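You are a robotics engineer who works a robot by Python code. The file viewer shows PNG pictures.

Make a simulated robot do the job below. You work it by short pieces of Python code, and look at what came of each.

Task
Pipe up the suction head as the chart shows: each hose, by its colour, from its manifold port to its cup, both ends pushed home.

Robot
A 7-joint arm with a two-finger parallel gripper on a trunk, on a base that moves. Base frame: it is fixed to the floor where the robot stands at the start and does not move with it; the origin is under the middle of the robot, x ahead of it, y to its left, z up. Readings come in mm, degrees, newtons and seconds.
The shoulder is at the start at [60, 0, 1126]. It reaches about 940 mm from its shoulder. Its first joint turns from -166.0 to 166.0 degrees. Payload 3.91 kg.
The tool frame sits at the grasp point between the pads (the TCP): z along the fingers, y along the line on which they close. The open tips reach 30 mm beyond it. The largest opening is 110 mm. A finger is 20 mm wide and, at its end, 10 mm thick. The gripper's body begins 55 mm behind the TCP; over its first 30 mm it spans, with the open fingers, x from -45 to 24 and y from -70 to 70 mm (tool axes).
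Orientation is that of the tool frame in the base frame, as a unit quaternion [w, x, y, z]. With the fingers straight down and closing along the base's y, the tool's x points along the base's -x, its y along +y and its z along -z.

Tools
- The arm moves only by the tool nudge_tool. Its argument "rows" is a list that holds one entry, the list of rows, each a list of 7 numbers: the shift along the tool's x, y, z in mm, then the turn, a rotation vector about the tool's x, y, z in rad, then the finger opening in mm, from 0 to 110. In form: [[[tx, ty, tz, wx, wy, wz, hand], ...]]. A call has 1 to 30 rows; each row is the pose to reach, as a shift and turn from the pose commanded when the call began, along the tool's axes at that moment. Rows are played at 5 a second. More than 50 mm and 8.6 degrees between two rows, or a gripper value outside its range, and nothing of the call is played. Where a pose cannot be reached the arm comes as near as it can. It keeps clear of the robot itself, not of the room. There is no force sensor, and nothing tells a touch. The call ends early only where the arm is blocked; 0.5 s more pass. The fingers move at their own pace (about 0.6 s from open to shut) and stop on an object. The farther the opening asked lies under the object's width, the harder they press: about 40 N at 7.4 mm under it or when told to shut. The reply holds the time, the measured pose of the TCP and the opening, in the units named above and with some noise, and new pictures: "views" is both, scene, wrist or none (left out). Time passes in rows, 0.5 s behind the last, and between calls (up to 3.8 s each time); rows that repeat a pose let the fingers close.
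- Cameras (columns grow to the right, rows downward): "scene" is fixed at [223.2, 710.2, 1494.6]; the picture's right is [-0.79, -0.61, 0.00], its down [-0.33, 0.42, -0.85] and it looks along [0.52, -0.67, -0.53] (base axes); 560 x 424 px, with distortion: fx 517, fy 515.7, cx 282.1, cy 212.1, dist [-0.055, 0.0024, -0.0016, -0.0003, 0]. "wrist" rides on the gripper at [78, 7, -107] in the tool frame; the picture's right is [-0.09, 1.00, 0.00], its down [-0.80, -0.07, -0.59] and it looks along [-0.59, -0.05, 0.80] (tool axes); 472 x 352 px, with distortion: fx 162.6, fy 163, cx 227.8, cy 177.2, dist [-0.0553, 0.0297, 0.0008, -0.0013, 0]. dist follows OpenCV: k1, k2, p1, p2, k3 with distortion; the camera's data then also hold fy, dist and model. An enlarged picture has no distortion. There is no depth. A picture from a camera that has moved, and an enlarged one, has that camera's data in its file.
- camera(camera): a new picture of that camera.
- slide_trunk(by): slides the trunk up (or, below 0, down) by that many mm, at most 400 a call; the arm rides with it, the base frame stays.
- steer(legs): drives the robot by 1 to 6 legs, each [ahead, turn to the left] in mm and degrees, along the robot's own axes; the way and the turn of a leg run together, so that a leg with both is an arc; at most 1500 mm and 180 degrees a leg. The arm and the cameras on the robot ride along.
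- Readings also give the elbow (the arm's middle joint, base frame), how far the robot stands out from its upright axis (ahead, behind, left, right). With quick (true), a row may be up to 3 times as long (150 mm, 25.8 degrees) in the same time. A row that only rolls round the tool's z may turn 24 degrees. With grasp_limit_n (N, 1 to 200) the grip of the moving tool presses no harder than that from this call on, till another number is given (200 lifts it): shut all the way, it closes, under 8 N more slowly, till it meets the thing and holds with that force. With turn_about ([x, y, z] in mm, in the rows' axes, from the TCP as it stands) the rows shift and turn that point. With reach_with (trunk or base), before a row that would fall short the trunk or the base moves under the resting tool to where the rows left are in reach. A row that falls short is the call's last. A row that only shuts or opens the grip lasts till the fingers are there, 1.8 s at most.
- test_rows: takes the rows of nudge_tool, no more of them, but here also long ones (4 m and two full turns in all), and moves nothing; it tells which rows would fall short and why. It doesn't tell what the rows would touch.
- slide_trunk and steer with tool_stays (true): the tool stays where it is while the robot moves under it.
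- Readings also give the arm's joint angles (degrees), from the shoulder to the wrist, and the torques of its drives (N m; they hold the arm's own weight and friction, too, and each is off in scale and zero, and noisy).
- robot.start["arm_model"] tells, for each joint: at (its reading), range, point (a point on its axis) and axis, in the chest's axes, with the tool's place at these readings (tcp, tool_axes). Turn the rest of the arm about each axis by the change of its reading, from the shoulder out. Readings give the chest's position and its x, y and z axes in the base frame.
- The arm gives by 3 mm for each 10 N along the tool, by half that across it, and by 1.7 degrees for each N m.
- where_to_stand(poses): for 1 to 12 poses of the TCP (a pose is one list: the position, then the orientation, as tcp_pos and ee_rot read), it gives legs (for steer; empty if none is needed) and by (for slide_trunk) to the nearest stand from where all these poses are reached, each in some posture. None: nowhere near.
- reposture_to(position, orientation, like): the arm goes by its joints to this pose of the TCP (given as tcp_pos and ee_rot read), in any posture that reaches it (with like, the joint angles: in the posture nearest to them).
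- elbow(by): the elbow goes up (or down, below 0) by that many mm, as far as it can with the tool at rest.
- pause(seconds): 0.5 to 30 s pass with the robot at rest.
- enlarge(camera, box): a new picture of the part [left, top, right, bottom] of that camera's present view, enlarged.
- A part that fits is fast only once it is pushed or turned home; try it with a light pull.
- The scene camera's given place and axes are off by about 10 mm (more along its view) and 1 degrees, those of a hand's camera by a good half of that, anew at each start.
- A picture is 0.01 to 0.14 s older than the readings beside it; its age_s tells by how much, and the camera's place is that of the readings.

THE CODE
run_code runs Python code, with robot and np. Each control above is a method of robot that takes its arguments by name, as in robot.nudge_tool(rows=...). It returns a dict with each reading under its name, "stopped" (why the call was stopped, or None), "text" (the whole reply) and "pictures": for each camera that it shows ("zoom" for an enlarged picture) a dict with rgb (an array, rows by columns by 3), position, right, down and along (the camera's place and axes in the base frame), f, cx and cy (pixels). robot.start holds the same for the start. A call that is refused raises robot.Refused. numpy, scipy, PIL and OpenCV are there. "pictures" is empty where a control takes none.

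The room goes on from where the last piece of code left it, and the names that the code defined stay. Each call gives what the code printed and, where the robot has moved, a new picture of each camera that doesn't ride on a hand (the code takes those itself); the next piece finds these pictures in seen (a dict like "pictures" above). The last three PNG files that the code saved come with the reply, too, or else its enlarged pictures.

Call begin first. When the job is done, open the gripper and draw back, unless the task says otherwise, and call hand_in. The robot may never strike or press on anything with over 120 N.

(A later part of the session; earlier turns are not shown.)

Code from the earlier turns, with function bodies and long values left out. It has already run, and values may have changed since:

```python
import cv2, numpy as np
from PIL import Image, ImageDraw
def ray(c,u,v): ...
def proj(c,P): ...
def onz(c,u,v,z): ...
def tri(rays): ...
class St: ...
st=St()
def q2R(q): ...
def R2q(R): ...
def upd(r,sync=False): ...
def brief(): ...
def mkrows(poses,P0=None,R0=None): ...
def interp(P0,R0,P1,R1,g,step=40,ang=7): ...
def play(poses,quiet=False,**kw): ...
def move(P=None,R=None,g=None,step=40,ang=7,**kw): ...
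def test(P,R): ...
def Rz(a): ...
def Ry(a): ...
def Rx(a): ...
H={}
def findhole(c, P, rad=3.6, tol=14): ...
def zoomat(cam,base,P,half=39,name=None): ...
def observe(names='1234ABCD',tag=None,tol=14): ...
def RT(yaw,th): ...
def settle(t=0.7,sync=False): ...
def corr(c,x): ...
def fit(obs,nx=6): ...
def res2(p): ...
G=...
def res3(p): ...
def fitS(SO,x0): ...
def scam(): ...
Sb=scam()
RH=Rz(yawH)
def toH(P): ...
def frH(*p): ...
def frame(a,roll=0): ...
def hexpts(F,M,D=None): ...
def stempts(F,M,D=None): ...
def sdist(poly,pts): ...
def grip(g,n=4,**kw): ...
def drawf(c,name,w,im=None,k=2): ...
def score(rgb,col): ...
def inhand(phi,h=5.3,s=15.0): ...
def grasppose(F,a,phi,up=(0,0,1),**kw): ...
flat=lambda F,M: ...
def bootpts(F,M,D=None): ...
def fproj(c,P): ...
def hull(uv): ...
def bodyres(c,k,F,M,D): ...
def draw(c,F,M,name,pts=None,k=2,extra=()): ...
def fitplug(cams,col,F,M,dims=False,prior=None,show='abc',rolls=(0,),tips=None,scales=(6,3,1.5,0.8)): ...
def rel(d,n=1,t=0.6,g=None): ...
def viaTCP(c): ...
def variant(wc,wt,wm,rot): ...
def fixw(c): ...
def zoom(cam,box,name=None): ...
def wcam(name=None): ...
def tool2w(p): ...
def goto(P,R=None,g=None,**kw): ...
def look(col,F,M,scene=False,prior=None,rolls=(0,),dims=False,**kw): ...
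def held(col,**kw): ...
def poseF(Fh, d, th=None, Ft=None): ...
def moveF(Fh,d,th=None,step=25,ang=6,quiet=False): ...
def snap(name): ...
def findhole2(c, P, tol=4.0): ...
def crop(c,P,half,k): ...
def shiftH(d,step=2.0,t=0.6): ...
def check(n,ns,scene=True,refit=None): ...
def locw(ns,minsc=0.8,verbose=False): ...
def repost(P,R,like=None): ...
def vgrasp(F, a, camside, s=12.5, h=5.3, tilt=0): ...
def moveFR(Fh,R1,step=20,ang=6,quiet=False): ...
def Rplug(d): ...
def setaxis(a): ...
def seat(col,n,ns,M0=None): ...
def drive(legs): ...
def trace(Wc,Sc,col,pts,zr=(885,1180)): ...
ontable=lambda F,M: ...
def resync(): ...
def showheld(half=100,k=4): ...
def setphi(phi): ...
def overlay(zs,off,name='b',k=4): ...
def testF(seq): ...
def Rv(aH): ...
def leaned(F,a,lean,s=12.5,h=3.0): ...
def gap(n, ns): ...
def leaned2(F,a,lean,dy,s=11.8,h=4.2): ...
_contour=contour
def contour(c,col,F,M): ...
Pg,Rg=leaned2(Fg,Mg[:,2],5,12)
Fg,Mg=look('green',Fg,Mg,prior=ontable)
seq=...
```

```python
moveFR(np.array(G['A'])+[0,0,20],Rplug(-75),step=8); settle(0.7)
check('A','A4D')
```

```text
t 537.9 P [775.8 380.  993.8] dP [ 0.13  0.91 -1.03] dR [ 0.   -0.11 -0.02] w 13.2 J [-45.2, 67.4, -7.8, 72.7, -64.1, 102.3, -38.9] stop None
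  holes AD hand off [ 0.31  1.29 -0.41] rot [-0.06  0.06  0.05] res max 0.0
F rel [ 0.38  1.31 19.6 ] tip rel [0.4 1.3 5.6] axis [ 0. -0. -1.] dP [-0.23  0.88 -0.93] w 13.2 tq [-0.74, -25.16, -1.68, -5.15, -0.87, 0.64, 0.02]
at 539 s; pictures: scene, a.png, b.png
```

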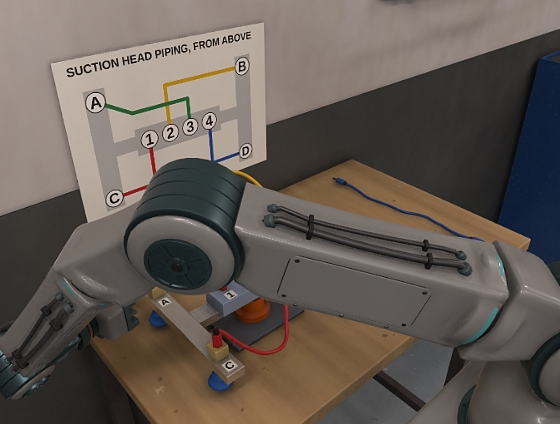

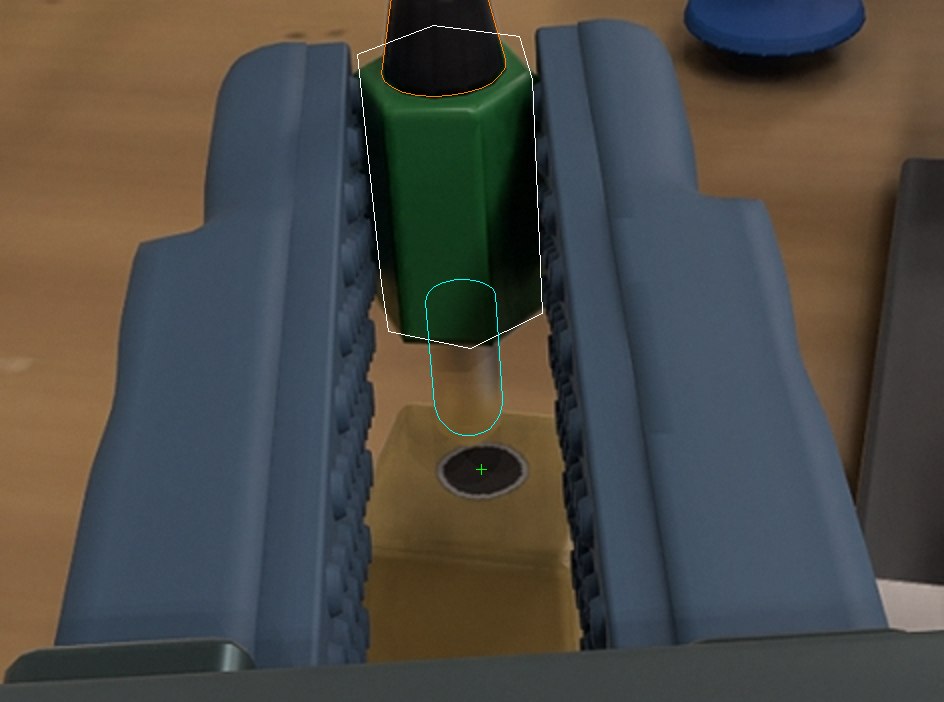

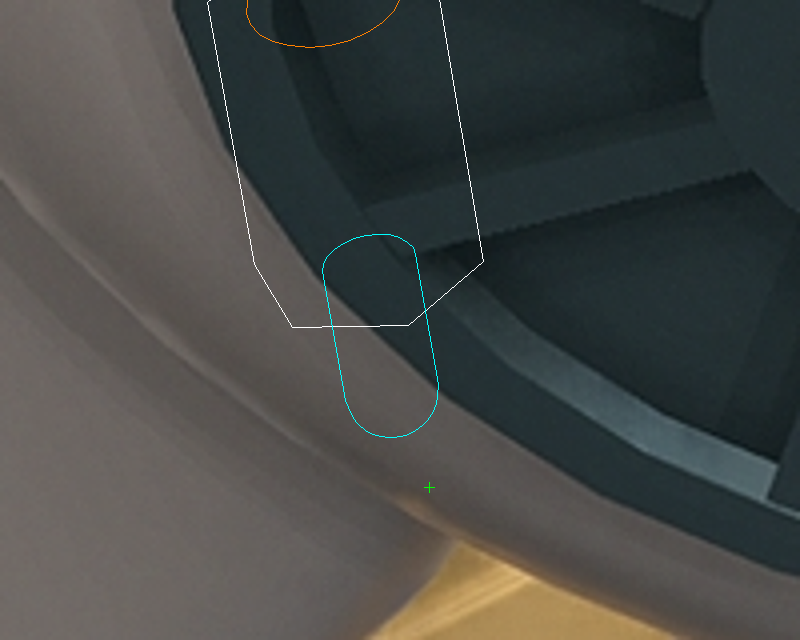

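```python
shiftH([-0.45,-1.05,-2.5]); check('A','A4D',scene=False)
shiftH([0,0,-7]); gap('A','D4')
```

```text
holes D hand off [-0.11  0.08 -0.14] rot [ 0. -0. -0.] res max 0.0
F rel [-0.49 -0.95 17.35] tip rel [-0.45 -0.94  3.35] axis [ 0.  0. -1.] dP [ 0.32  1.95 -0.33] w 13.2 tq [-0.65, -25.45, -1.69, -5.05, -0.86, 0.63, 0.02]
  holes D hand off [-0.32  0.03  0.29] rot [-0.    0.01 -0.01] res max 0.0
  gap 11.36 commanded 10.5 F rel [-0.61 -1.   10.84] w 13.2 tq [-0.4, -23.38, -1.23, -3.97, 0.0, 0.49, -0.05]
at 542 s; pictures: scene, a.png
```

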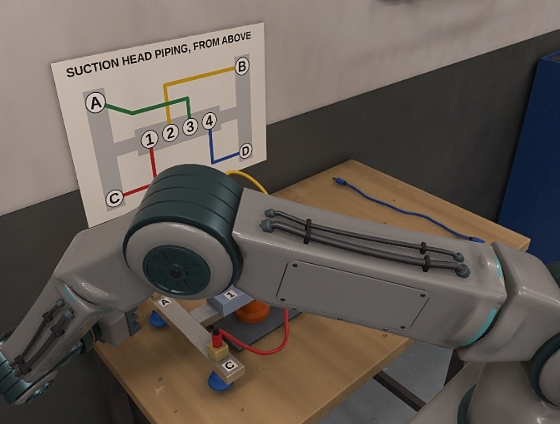

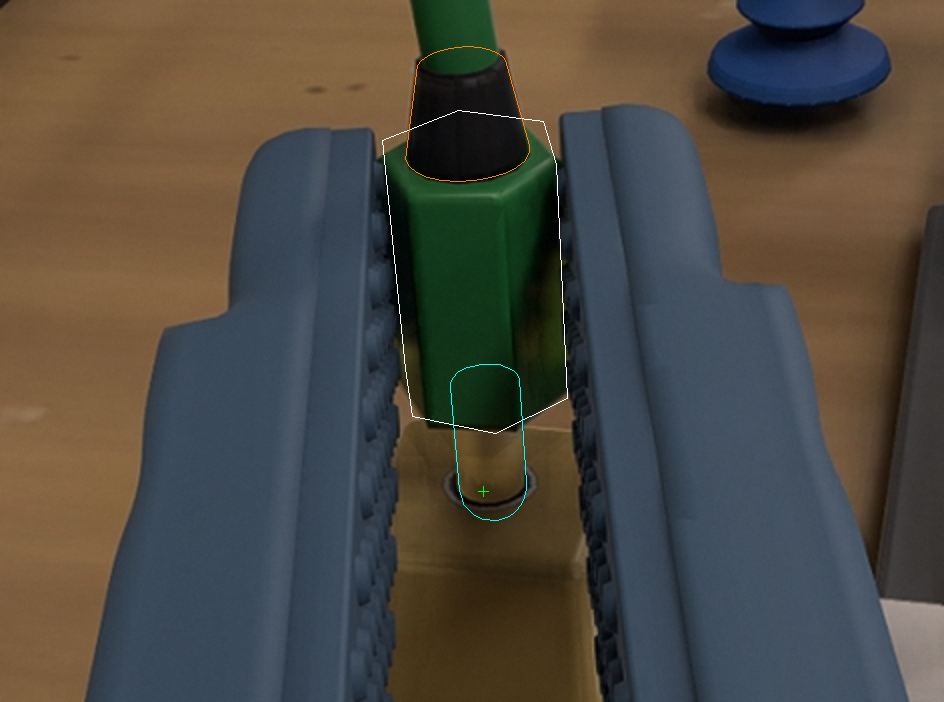

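```python
def scenegap(n):
    return None
for dz in (-5,-4,-2.5,-2.5,-1.5,-1.2):
    shiftH([0,0,dz]); gap('A','D4'); print('     dP',(st.P-st.cP)@RH)
```

```text
holes D hand off [-0.4  -0.15  1.13] rot [-0.02  0.02 -0.01] res max 0.0
  gap 7.42 commanded 5.5 F rel [-0.72 -1.24  6.77] w 13.2 tq [-0.8, -22.75, -0.83, -4.31, -0.05, -0.05, 0.02]
     dP [-0.32  1.53  1.37]
  holes D hand off [-0.67 -0.5   2.92] rot [-0.05  0.05 -0.01] res max 0.0
  gap 5.52 commanded 1.5 F rel [-0.97 -1.64  4.68] w 13.2 tq [0.26, -19.97, -0.32, -3.32, 0.61, -0.92, 0.05]
     dP [-1.1   0.78  3.07]
  holes D hand off [-0.7  -0.48  2.97] rot [-0.05  0.05 -0.01] res max 0.0
  gap 3.01 commanded -1.0 F rel [-0.92 -1.59  2.2 ] w 13.2 tq [0.06, -19.9, -0.1, -2.7, 1.11, -0.47, -0.04]
     dP [-0.35  1.12  3.07]
  holes D hand off [-0.58 -0.47  2.84] rot [-0.05  0.05 -0.01] res max 0.0
  gap 0.49 commanded -3.5 F rel [-0.81 -1.61 -0.36] w 13.2 tq [0.66, -19.38, -0.19, -2.49, 1.12, -0.69, 0.0]
     dP [0.32 1.95 3.47]
  holes D hand off [-1.14 -0.68  4.52] rot [-0.08  0.07 -0.01] res max 0.0
  gap 0.76 commanded -5.0 F rel [-1.28 -1.82 -0.13] w 13.2 tq [0.17, -16.67, 0.82, -1.71, 2.07, -1.21, 0.03]
     dP [0.2  2.03 4.87]
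  holes D hand off [-0.85 -0.99  5.46] rot [-0.09  0.09 -0.  ] res max 0.0
  gap 0.78 commanded -6.2 F rel [-1.02 -2.16 -0.36] w 13.2 tq [0.0, -15.55, 1.35, -1.33, 2.44, -1.48, 0.04]
     dP [0.2  2.03 6.07]
at 549 s; pictures: scene, a.png
```

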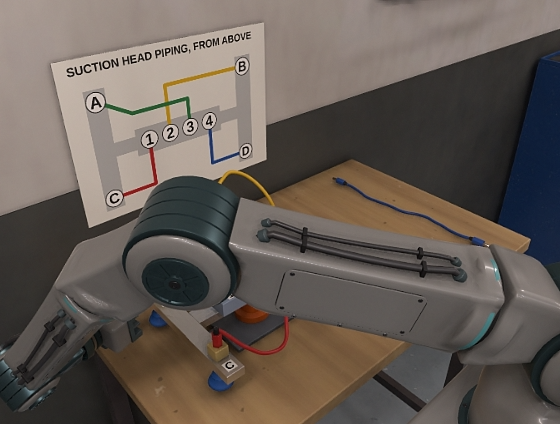

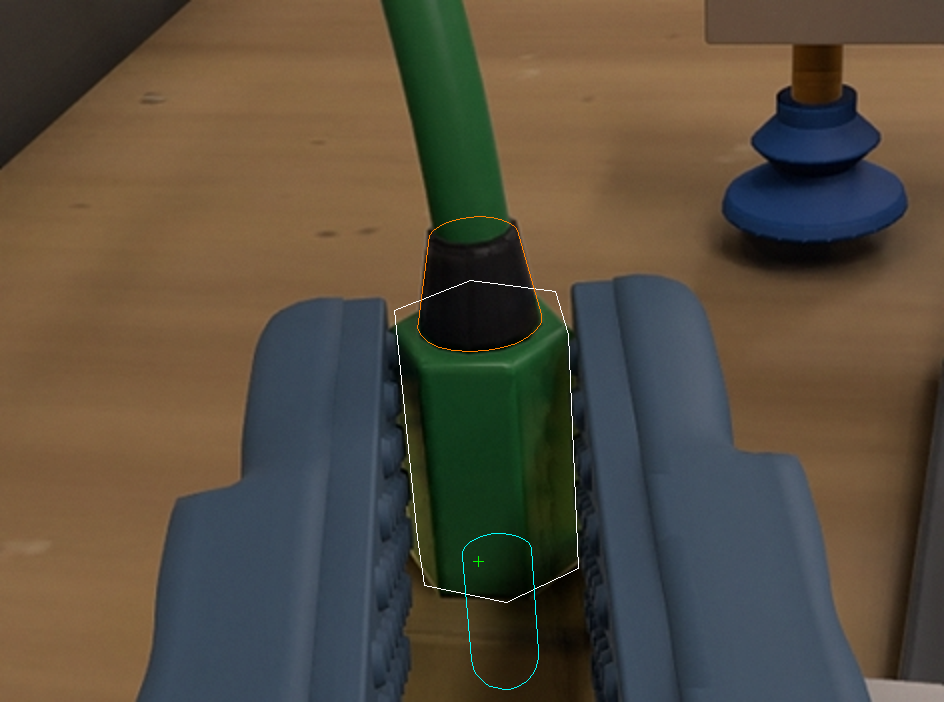

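```python
shiftH([0,0,6.5+2.5]); gap('A','D4'); print('     dP',(st.P-st.cP)@RH)
shiftH([0,0,-2.5])
grip(26,4); move(st.cP-st.cR[:,2]*28+[0,0,4],step=10); settle(0.5)
seat('green','A','4D')
move(st.cP-st.cR[:,2]*20+[0,0,100],step=25)
move(frH(-30,180,260),RT(-40,0))
repost(frH(-100,-330,230),RT(-10,0),like=[38,10,0,110,0,60,-38])
def sceneseat(n,col,show='a'):
    zs=zoomat('scene',Sb,H[n]+[0,0,12],47); c=crop(zs,H[n]+[0,0,12],110,4)
    F2,M2=fitplug([c],col,H[n],frame(np.array([0,0,-1.]),0),prior=lambda F,M:np.r_[(F-H[n])[:2]/0.03,M[:2,2]/0.005],rolls=(0,20,40),show='')
    print('   gap',n,round((F2-H[n])[2],2)); return draw(c,F2,M2,None,k=2)
ims=[sceneseat(n,col) for n,col in [('1','red'),('2','yellow'),('3','green'),('A','green'),('B','yellow'),('C','red')]]
Image.fromarray(np.vstack([np.hstack([np.array(i) for i in ims[:3]]),np.hstack([np.array(i) for i in ims[3:]])])).save('b.png')
```

```text
holes D hand off [ 0.15  0.32 -1.53] rot [ 0.03 -0.02 -0.  ] res max 0.0
  gap 1.43 commanded 2.8 F rel [-0.25 -0.61  1.09] w 13.2 tq [-0.23, -29.14, -3.11, -5.94, -1.75, 1.85, -0.02]
     dP [ 0.57  1.69 -2.33]
t 553.0 P [773.6 379.3 975.8] dP [-1.44  1.16  0.67] dR [ 0.01 -0.23  0.33] w 25.7 J [-45.2, 69.4, -7.7, 72.1, -63.7, 101.7, -37.5] stop None
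t 554.1 P [771.4 406.5 979.1] dP [-1.29  0.46 -0.03] dR [ 0.12 -0.22  0.21] w 25.7 J [-47.8, 70.6, -8.7, 68.5, -61.7, 103.7, -39.6] stop None
  holes D hand off [-0.55  0.37 -0.9 ] rot [ 0.02 -0.01 -0.02] res max 0.0
fit cost 287.2 med 0.42 F [777.7  353.87 962.58] H [ 84.9  124.96  -5.44] axis [-0. -0. -1.] corner [-0.96  0.27  0.  ] {}
gap A 0.5551291063339931
t 556.0 P [ 772.9  427.1 1079.2] dP [1.9  1.13 0.07] dR [ 0.12 -0.11  0.1 ] w 25.7 J [-54.1, 62.1, -17.7, 69.9, -58.2, 103.8, -49.4] stop None
t 560.7 P [ 672.9  428.4 1227.9] dP [-1.42  0.08 -0.13] dR [ 0.08  0.22 -0.13] w 25.7 J [-80.7, 28.7, -72.5, 90.8, 27.6, 81.2, 36.2] stop None
t 565.9 P [ 515.   -60.9 1198.5] dP [-0.38  0.41  0.47] dR [-0.01 -0.11  0.02] w 25.7 J [36.0, 8.7, -3.2, 102.8, 0.4, 68.4, -39.1] stop None
[292.6, 197.5, 1495.3]
fit cost 95.2 med 0.37 F [681.6  299.   968.35] H [-0.   54.    0.32] axis [ 0.    0.01 -1.  ] corner [0.25 0.97 0.02] {}
   gap 1 0.32
fit cost 115.0 med 0.27 F [675.23 263.55 968.34] H [-0.02 17.98  0.31] axis [ 0.01  0.   -1.  ] corner [0.17 0.99 0.  ] {}
   gap 2 0.31
fit cost 198.4 med 0.33 F [668.88 228.13 968.42] H [ -0.01 -18.01   0.39] axis [ 0. -0. -1.] corner [ 0.04  1.   -0.  ] {}
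   gap 3 0.39
fit cost 107.4 med 0.26 F [777.78 353.86 962.43] H [ 84.99 124.97  -5.6 ] axis [ 0.    0.01 -1.  ] corner [-0.17  0.99  0.01] {}
   gap A 0.4
fit cost 50.8 med 0.22 F [733.67 107.81 961.72] H [  85.   -125.     -6.31] axis [-0.01  0.   -1.  ] corner [0.29 0.96 0.  ] {}
   gap B -0.31
fit cost 262.2 med 0.66 F [610.41 383.83 962.17] H [-85.05 124.92  -5.86] axis [ 0.    0.02 -1.  ] corner [0.13 0.99 0.02] {}
   gap C 0.14
at 566 s; pictures: scene, a.png, b.png
```

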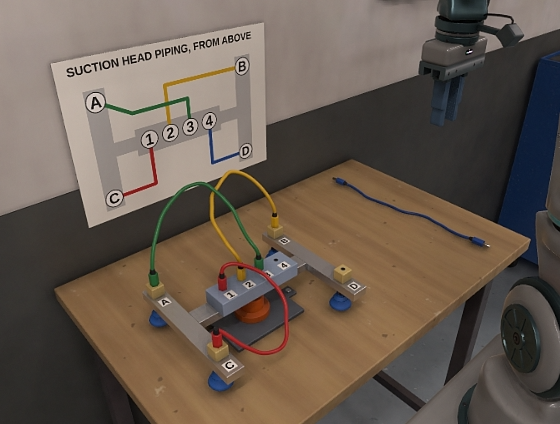

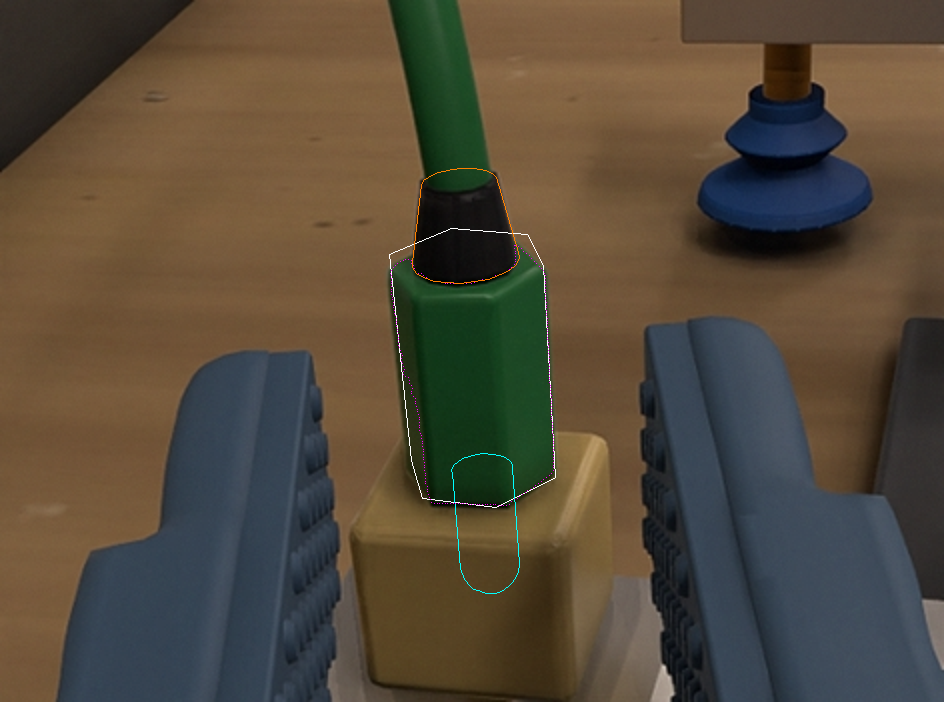

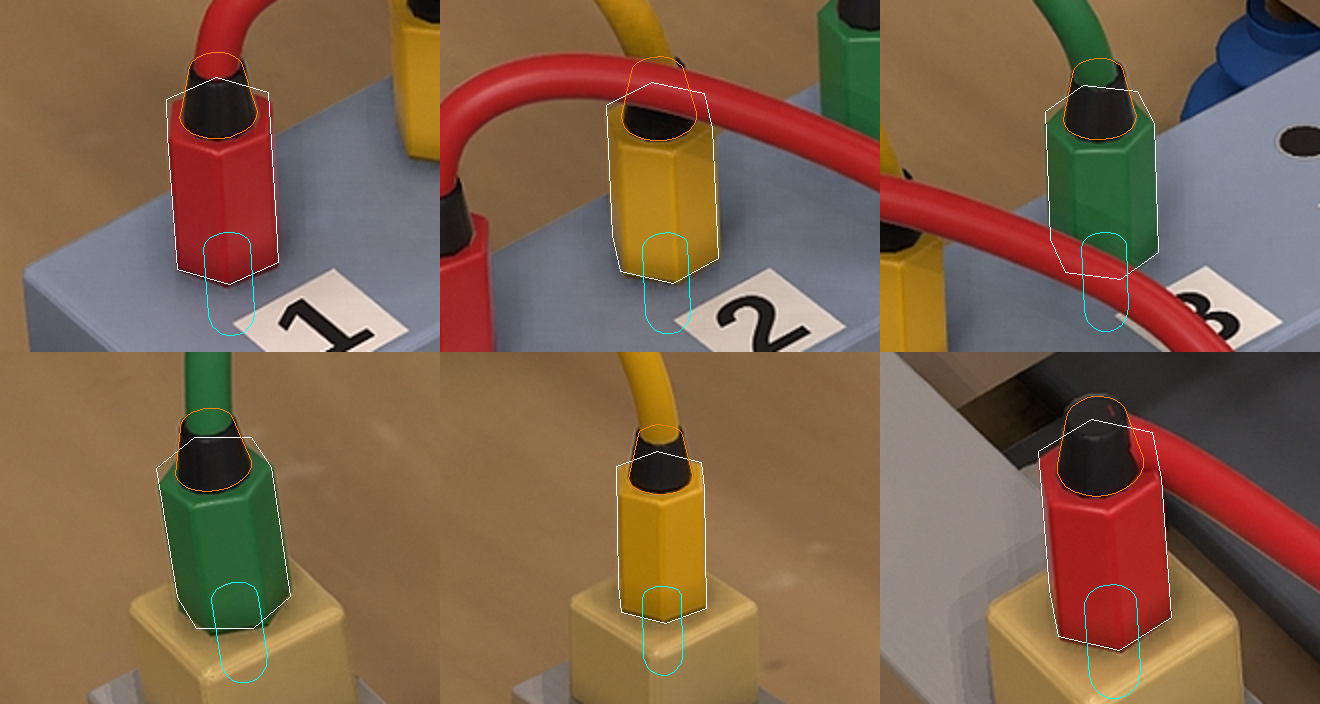

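```python
st.band=4
W=wcam('c')
Pn=onz(Sb,481,243,887); print(toH(Pn))
za=zoomat('scene',Sb,Pn,47); zb=zoomat('wrist',W,Pn,39)
a=onz(Sb,490,246,887)-onz(Sb,472,240,887); a/=np.linalg.norm(a)
Fb,Mb=fitplug([za,zb],'blue',Pn+10*a,frame(a,30),prior=ontable); print(np.degrees(np.arctan2(*(Mb[:,2]@RH)[[1,0]])))
Pg,Rg=grasppose(Fb,Mb[:,2],50,s=16.5,h=5.2); print(test(Pg,Rg))
```

```text
[-152.   -466.86  -81.03]
fit cost 331.7 med 0.42 F [ 436.22 -185.22  887.21] H [-156.04 -465.94  -80.82] axis [-0.99  0.11 -0.  ] corner [-0.1  -0.86  0.5 ] {}
-176.1538961152371
every row is in reach
at 566 s; pictures: scene, c.png, a.png, b.png
```

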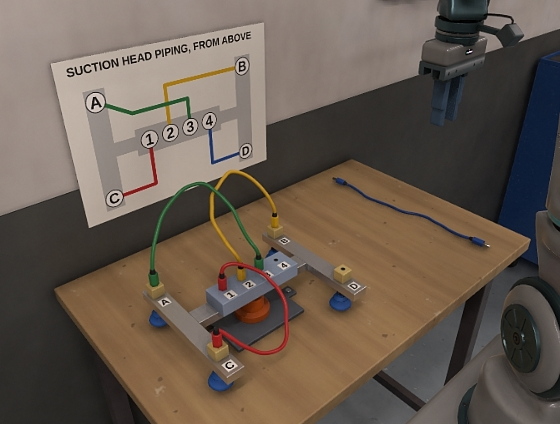

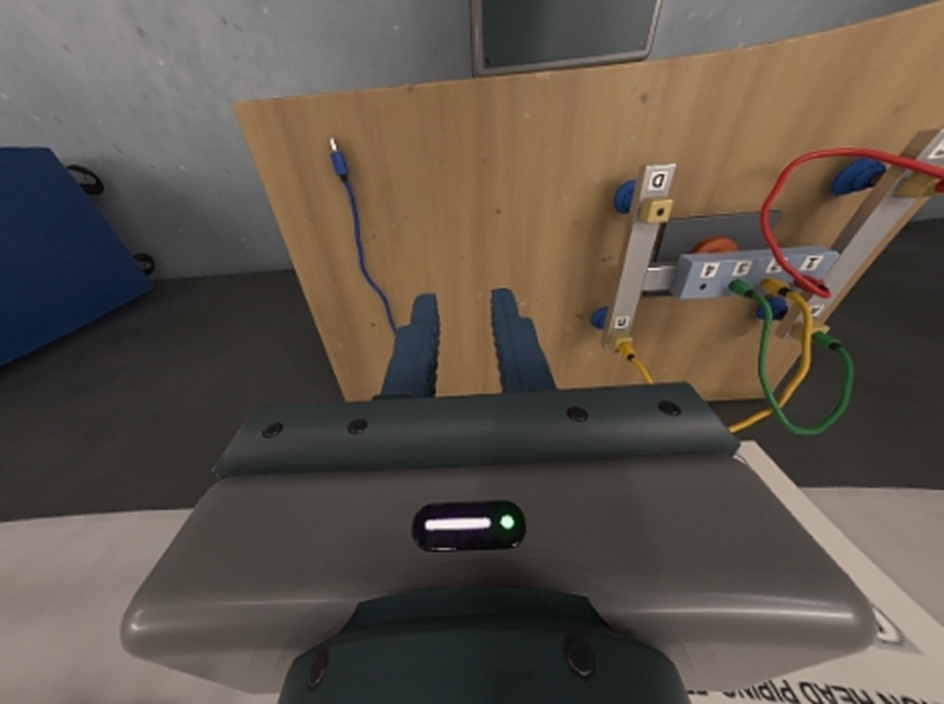

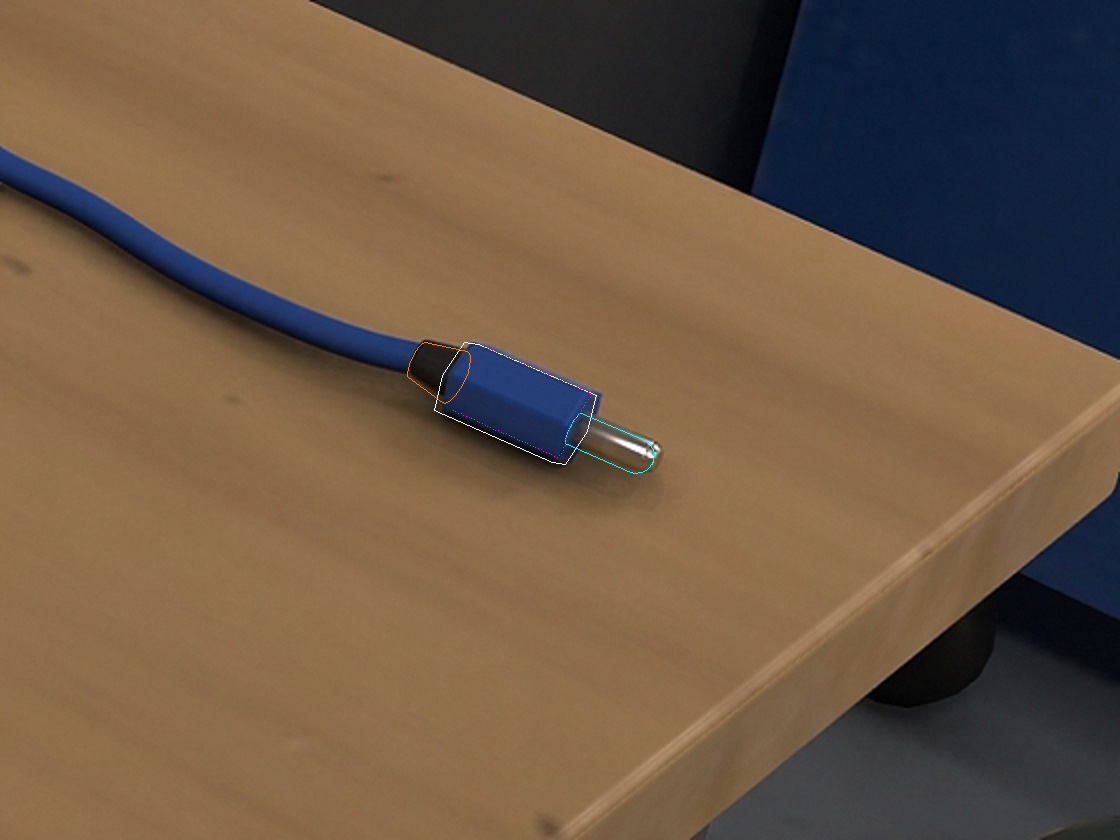

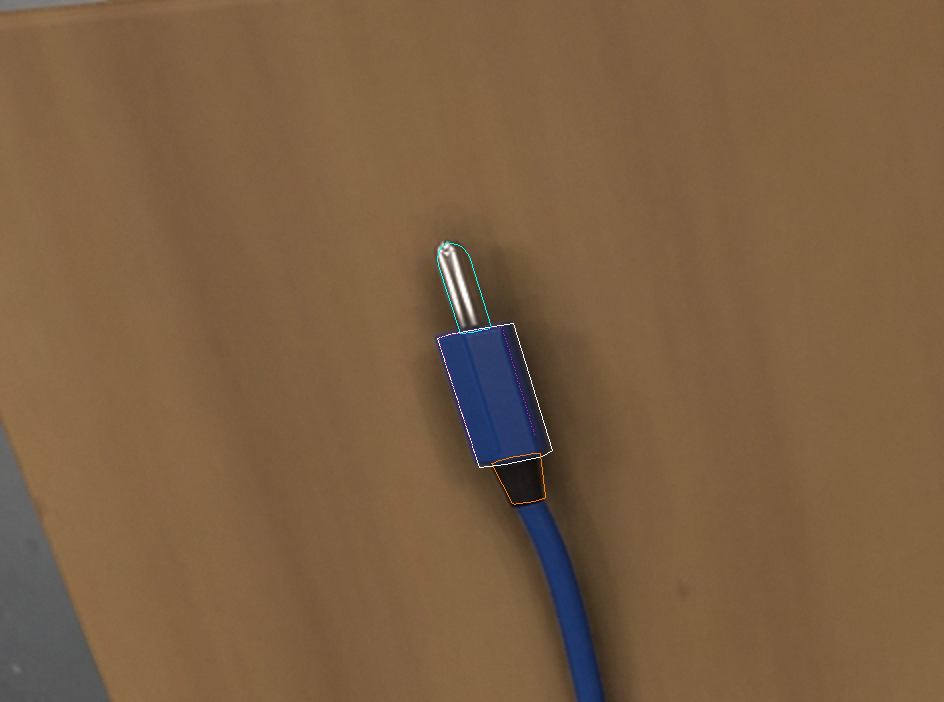

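```python
_score=score
def score(rgb,col):
    return _score(rgb,col)+(0.13 if col=='blue' else 0.03 if col=='green' else 0)
move(Pg+[0,0,150],RT(-6,-20),g=28); move(Pg+[0,0,60],Rg); goto(Pg+[0,0,18],Rg,step=15)
Fb,Mb=look('blue',Fb,Mb,prior=ontable); print(toH(st.r['elbow']))
```

```text
t 567.4 P [ 468.1 -187.6 1059.5] dP [-0.97  1.26  0.54] dR [-0.05  0.19 -0.28] w 27.4 J [41.7, 34.6, -6.6, 89.9, -12.7, 69.2, -45.1] stop None
t 568.9 P [ 469.4 -189.3  968. ] dP [ 0.33 -0.44 -0.96] dR [-0.29 -0.08  0.  ] w 27.4 J [32.5, 56.1, -12.6, 77.4, -23.5, 85.2, -36.1] stop None
t 570.3 P [ 468.4 -189.   927.1] dP [-0.67 -0.14  0.14] dR [-0.24 -0.08 -0.15] w 27.4 J [32.9, 60.2, -12.3, 76.7, -23.0, 82.1, -34.6] stop None
fit cost 130.5 med 0.37 F [ 435.21 -185.3   887.2 ] H [-157.01 -466.2   -80.83] axis [-0.99  0.12  0.  ] corner [-0.1  -0.86  0.5 ] {}
 in tool [-8.47 -0.12 51.65] axis [0.64 0.   0.77] phi 49.9
[-151.72 -248.85  318.37]
at 570 s; pictures: scene, a.png
```

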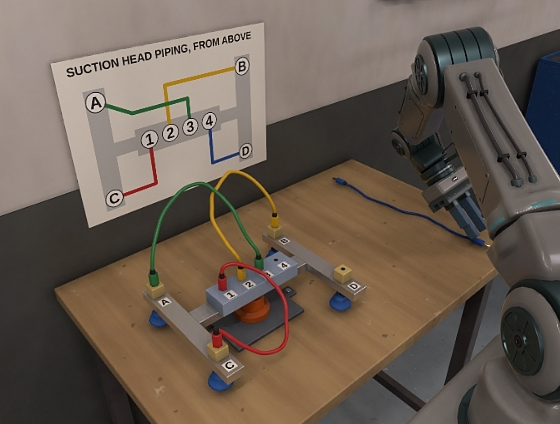

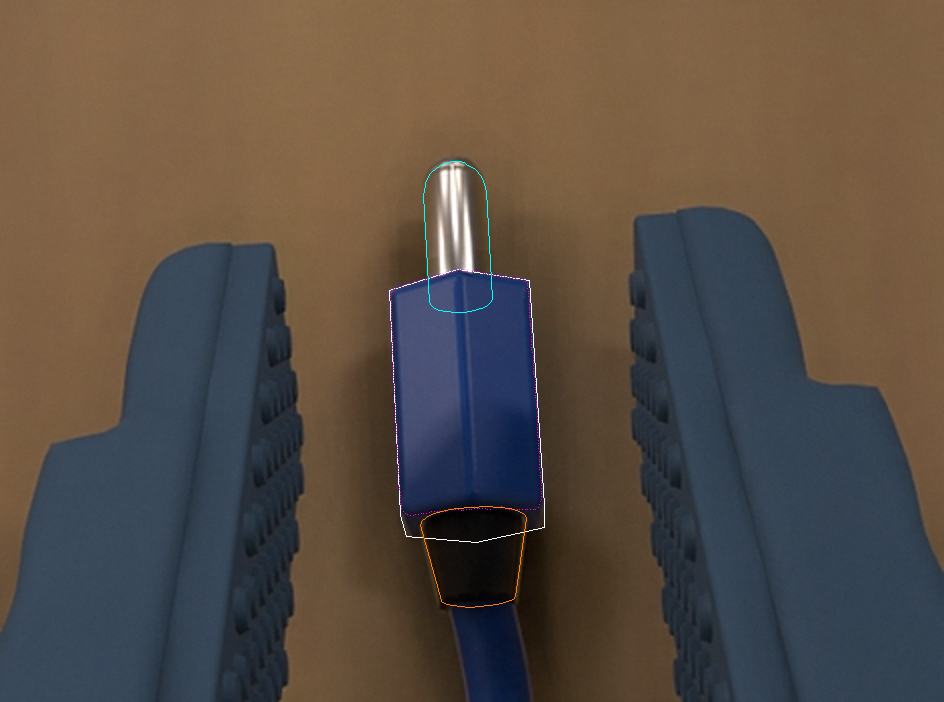

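```python
Pg,Rg=grasppose(Fb,Mb[:,2],50,s=16.5,h=5.4)
goto(Pg,Rg,step=6,g=24)
Fb,Mb=look('blue',Fb,Mb,prior=ontable); Ft0,Mt0=st.Ft.copy(),st.Mt.copy()
grip(15,2,quiet=True); grip(0,4)
st.Ft,st.Mt=Ft0.copy(),Mt0.copy(); st.Ft[1]=0; setphi(49)
shiftH([2,0,12],step=6,t=0.5)
moveFR([-110,-440,90],RT(-6,-35),step=20)
moveFR([-50,-400,210],RT(10,0),step=20); snap('c')
seq=[([-30,-340,240],Rplug(55))]
print(testF(seq))
for F_,R_ in seq: moveFR(F_,R_)
settle(1.5); showheld(130,4); print(toH(st.r['elbow']))
```

```text
t 572.3 P [ 467.7 -190.   908.3] dP [-0.34 -0.84 -0.44] dR [-0.08 -0.11  0.03] w 23.7 J [33.1, 62.3, -12.2, 75.8, -22.7, 81.2, -34.0] stop None
fit cost 120.9 med 0.3 F [ 434.54 -185.78  887.19] H [-157.59 -466.79  -80.84] axis [-0.99  0.11  0.  ] corner [-0.1  -0.85  0.52] {}
 in tool [ 5.19 -0.47 39.64] axis [ 0.64 -0.    0.77] phi 49.9
t 574.3 P [ 467.4 -189.7  908.1] dP [-0.64 -0.54 -0.64] dR [-0.14 -0.1   0.18] w 12.7 J [33.1, 62.3, -12.2, 75.9, -22.7, 81.1, -33.9] stop None
t 578.3 P [ 514.3 -171.  1088.3] dP [ 1.35 -0.37  0.78] dR [-0.06 -0.27  0.12] w 12.7 J [32.5, 40.8, -9.5, 77.9, -17.6, 87.6, -40.0] stop None
t 580.6 P [ 557.1 -138.8 1218.5] dP [-0.24 -0.67  0.83] dR [-0.23 -0.02 -0.24] w 12.7 J [40.8, 20.9, -0.2, 82.4, 0.0, 76.5, -60.6] stop None
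every row is in reach
t 584.1 P [ 566.8  -98.9 1241.5] dP [-0.04  0.18  0.15] dR [ 0.2  -0.22 -0.1 ] w 12.7 J [60.5, 21.8, 10.9, 86.2, 35.8, 85.3, -111.5] stop None
[-348.23 -209.63  494.67]
at 588 s; pictures: scene, c.png, a.png, b.png
```

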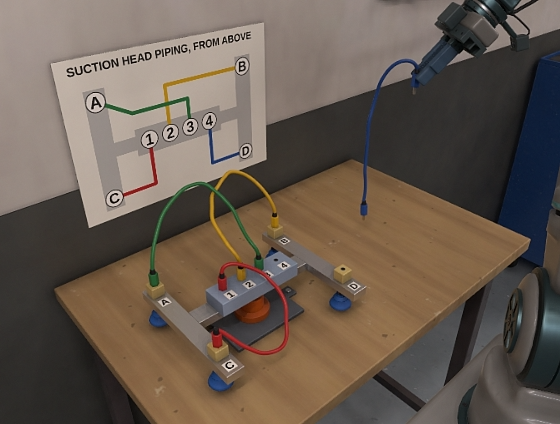

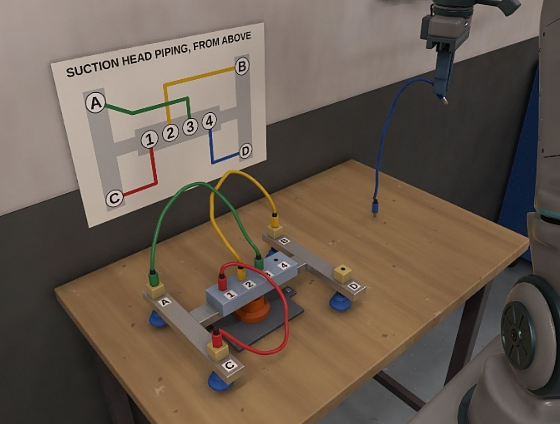

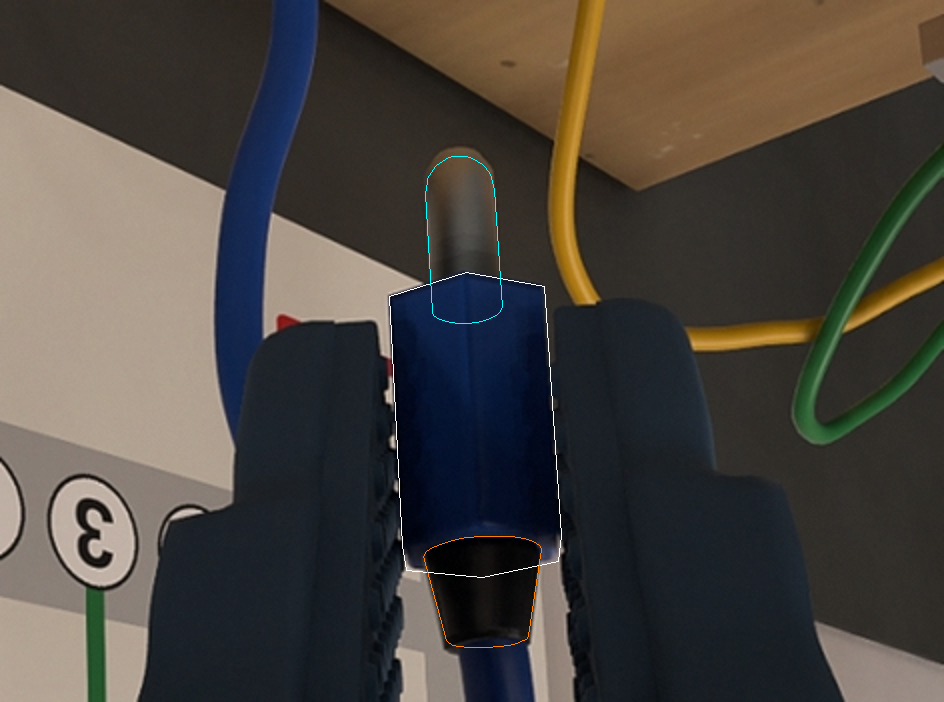

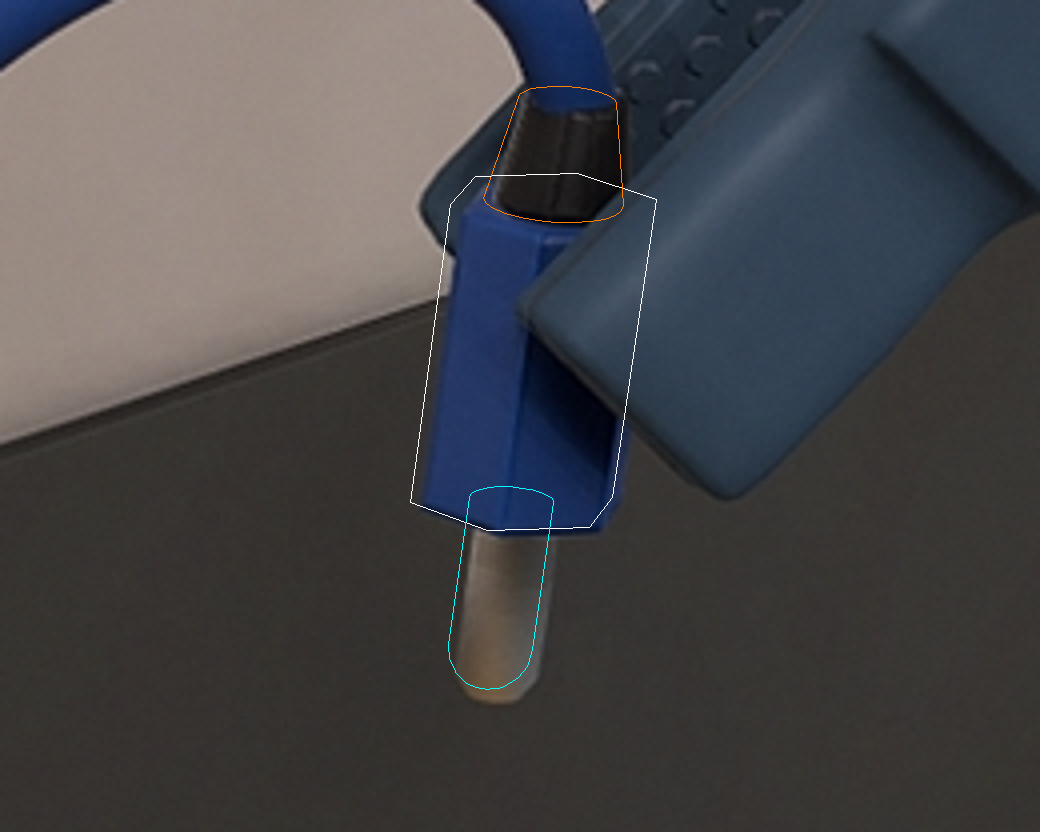

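```python
st.Ft=np.array([5.7,0,39.1])
seq=[([40,-380,240],Rplug(0)),([20,-370,230],Rplug(-70))]
print(testF(seq))
for F_,R_ in seq: moveFR(F_,R_,ang=5)
settle(4); print(toH(st.r['elbow']))
moveFR([20,-370,175],Rplug(-70),step=8); settle(0.5); snap('a')
moveFR([-15,-280,130],Rplug(-70),step=10); snap('b')
moveFR([-70,-150,80],Rplug(-70),step=10); settle(0.5); print(toH(st.r['elbow']))
```

```text
every row is in reach
t 592.3 P [ 622.9 -132.  1240.9] dP [-0.43 -0.53 -0.38] dR [0.15 0.08 0.29] w 12.7 J [49.5, 12.3, 5.1, 99.2, 39.4, 44.3, -67.4] stop None
t 595.9 P [ 622.5 -100.6 1231. ] dP [-0.28  0.23 -0.28] dR [ 0.04 -0.03  0.05] w 12.7 J [9.5, 10.4, -14.7, 103.8, -39.8, 43.3, 71.2] stop None
[-338.2   -88.25  527.97]
t 601.9 P [ 621.7 -101.6 1176.7] dP [-1.08 -0.77  0.42] dR [ 0.12 -0.04  0.24] w 12.7 J [8.3, 13.6, -16.5, 109.3, -45.1, 36.3, 79.2] stop None
t 605.3 P [ 604.8   -4.3 1130.7] dP [ 0.58  1.76 -0.58] dR [0.01 0.   0.14] w 12.7 J [-2.8, 9.2, -15.7, 123.7, -57.2, 38.2, 101.9] stop None
t 609.6 P [ 571.   132.2 1081.3] dP [-2.04  0.59  0.02] dR [-0.06 -0.08  0.16] w 12.7 J [-16.3, 7.3, -7.2, 136.8, -60.9, 46.3, 127.6] stop None
[-358.36  -38.73  531.27]
at 610 s; pictures: scene, a.png, b.png
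```

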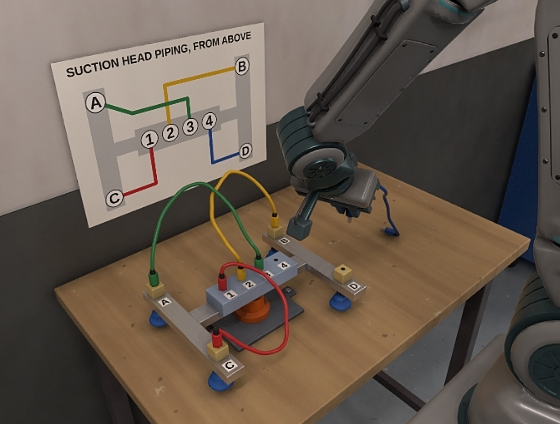

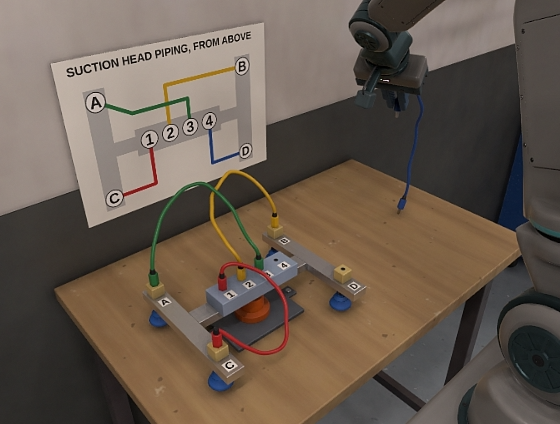

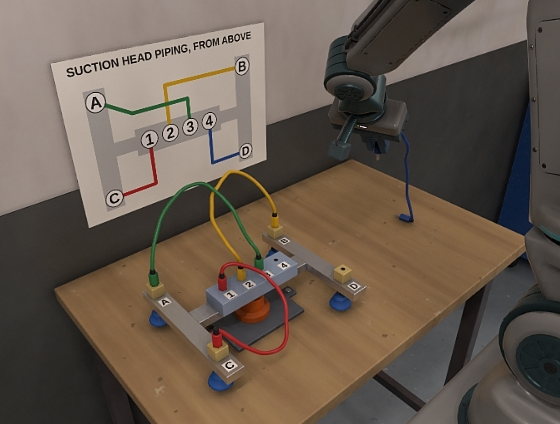

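```python
print(testF([(np.array(G['D'])+[0,0,40],Rplug(-70)),(np.array(G['D'])+[0,0,-8],Rplug(-70))]))
moveFR(np.array(G['D'])+[0,0,40],Rplug(-70),step=10); settle(0.7)
fx=locw('D4'); st.cP=st.cP+st.off
moveFR(np.array(G['D'])+[0,0,20],Rplug(-70),step=8); settle(0.7)
check('D','D4'); W=wcam('c')
```

```text
every row is in reach
t 612.1 P [ 561.1  158.5 1035.2] dP [-1.59 -0.36 -0.08] dR [ 0.06 -0.18  0.11] w 12.7 J [-19.7, 13.1, -5.7, 140.6, -65.8, 44.1, 141.0] stop None
  holes D4 hand off [0.33 0.16 0.38] rot [-0.04  0.07  0.06] res max 0.1
t 614.1 P [ 562.   160.2 1014.8] dP [-0.69  1.34 -0.48] dR [ 0.02 -0.09  0.34] w 12.7 J [-18.1, 16.8, -3.9, 141.1, -70.0, 42.7, 146.7] stop None
  holes D4 hand off [ 0.26  0.5  -0.79] rot [ 0.01 -0.01 -0.01] res max 0.0
F rel [ 0.3   0.55 19.18] tip rel [0.3  0.57 5.18] axis [-0.  0. -1.] dP [-0.88  1.   -0.28] w 12.7 tq [-0.74, -11.84, -0.39, -3.82, -0.37, 0.42, 0.02]
at 615 s; pictures: scene, a.png, b.png, c.png
```

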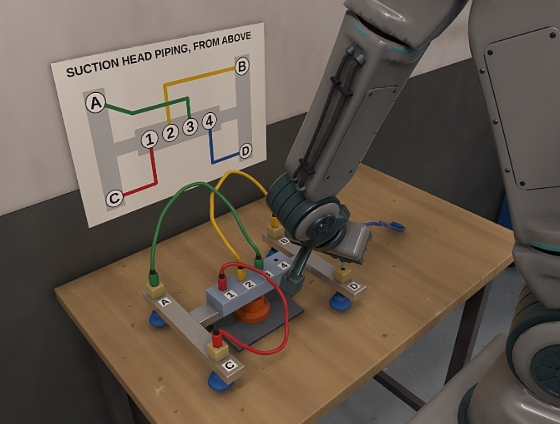

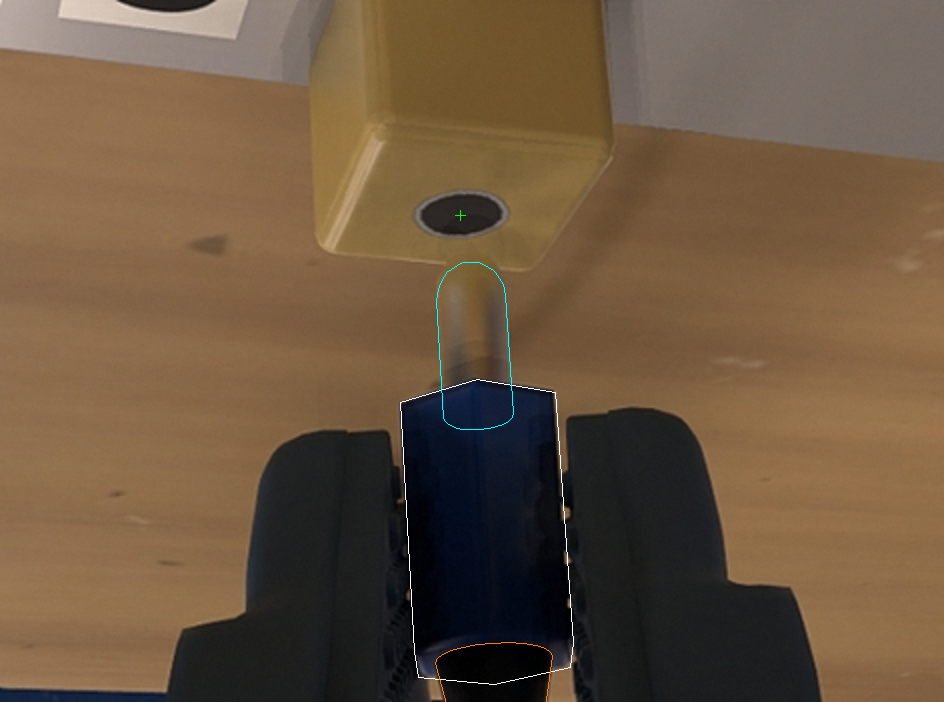

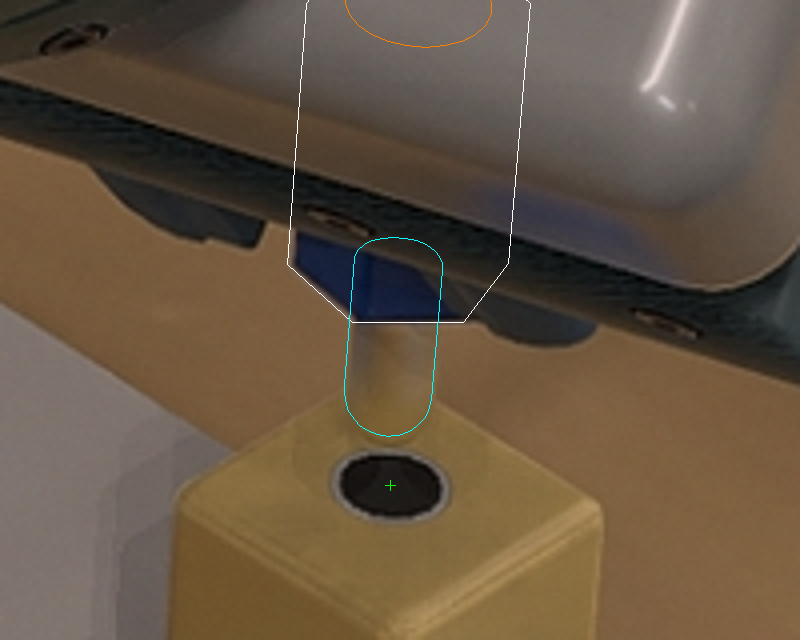

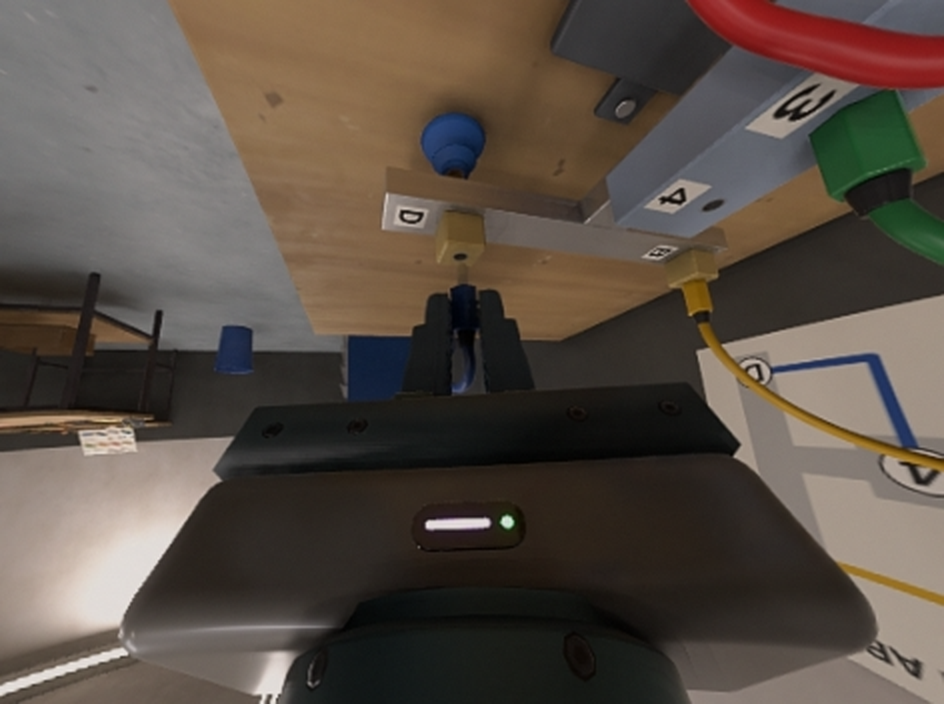

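```python
dv=np.array([np.cos(np.radians(-70)),np.sin(np.radians(-70)),0])
shiftH([-0.35,-0.3,-3]); shiftH([0,0,-7]); gap('D','4'); print('     dP',(st.P-st.cP)@RH)
shiftH(np.array([0,0,-5])+0.3*dv); gap('D','4'); print('     dP',(st.P-st.cP)@RH)
shiftH(np.array([0,0,-4])+0.6*dv); gap('D','4'); print('     dP',(st.P-st.cP)@RH)
zs=zoomat('scene',Sb,H['D']+[0,0,10],47,'b')
```

```text
holes 4 hand off [0.31 0.27 0.31] rot [ 0. -0.  0.] res max 0.0
  gap 10.29 commanded 10.0 F rel [ 0.11  0.05 10.29] w 12.7 tq [-0.15, -11.23, -0.66, -1.96, 0.07, 0.4, 0.01]
     dP [-0.84 -0.38  1.02]
  holes 4 hand off [0.74 0.47 0.98] rot [ 0.   -0.01 -0.  ] res max 0.0
  gap 6.21 commanded 5.0 F rel [ 0.64 -0.18  6.05] w 12.7 tq [-0.64, -10.71, -0.2, -2.02, 0.09, 0.04, -0.01]
     dP [ 0.21 -0.3   2.12]
  holes 4 hand off [1.42 0.41 2.52] rot [ 0.01 -0.02 -0.01] res max 0.0
  gap 4.31 commanded 1.0 F rel [ 1.63 -0.94  3.71] w 12.7 tq [0.08, -8.54, -0.45, -0.7, 0.43, -0.47, -0.02]
     dP [-0.42  0.39  3.92]
at 621 s; pictures: scene, a.png, b.png
```

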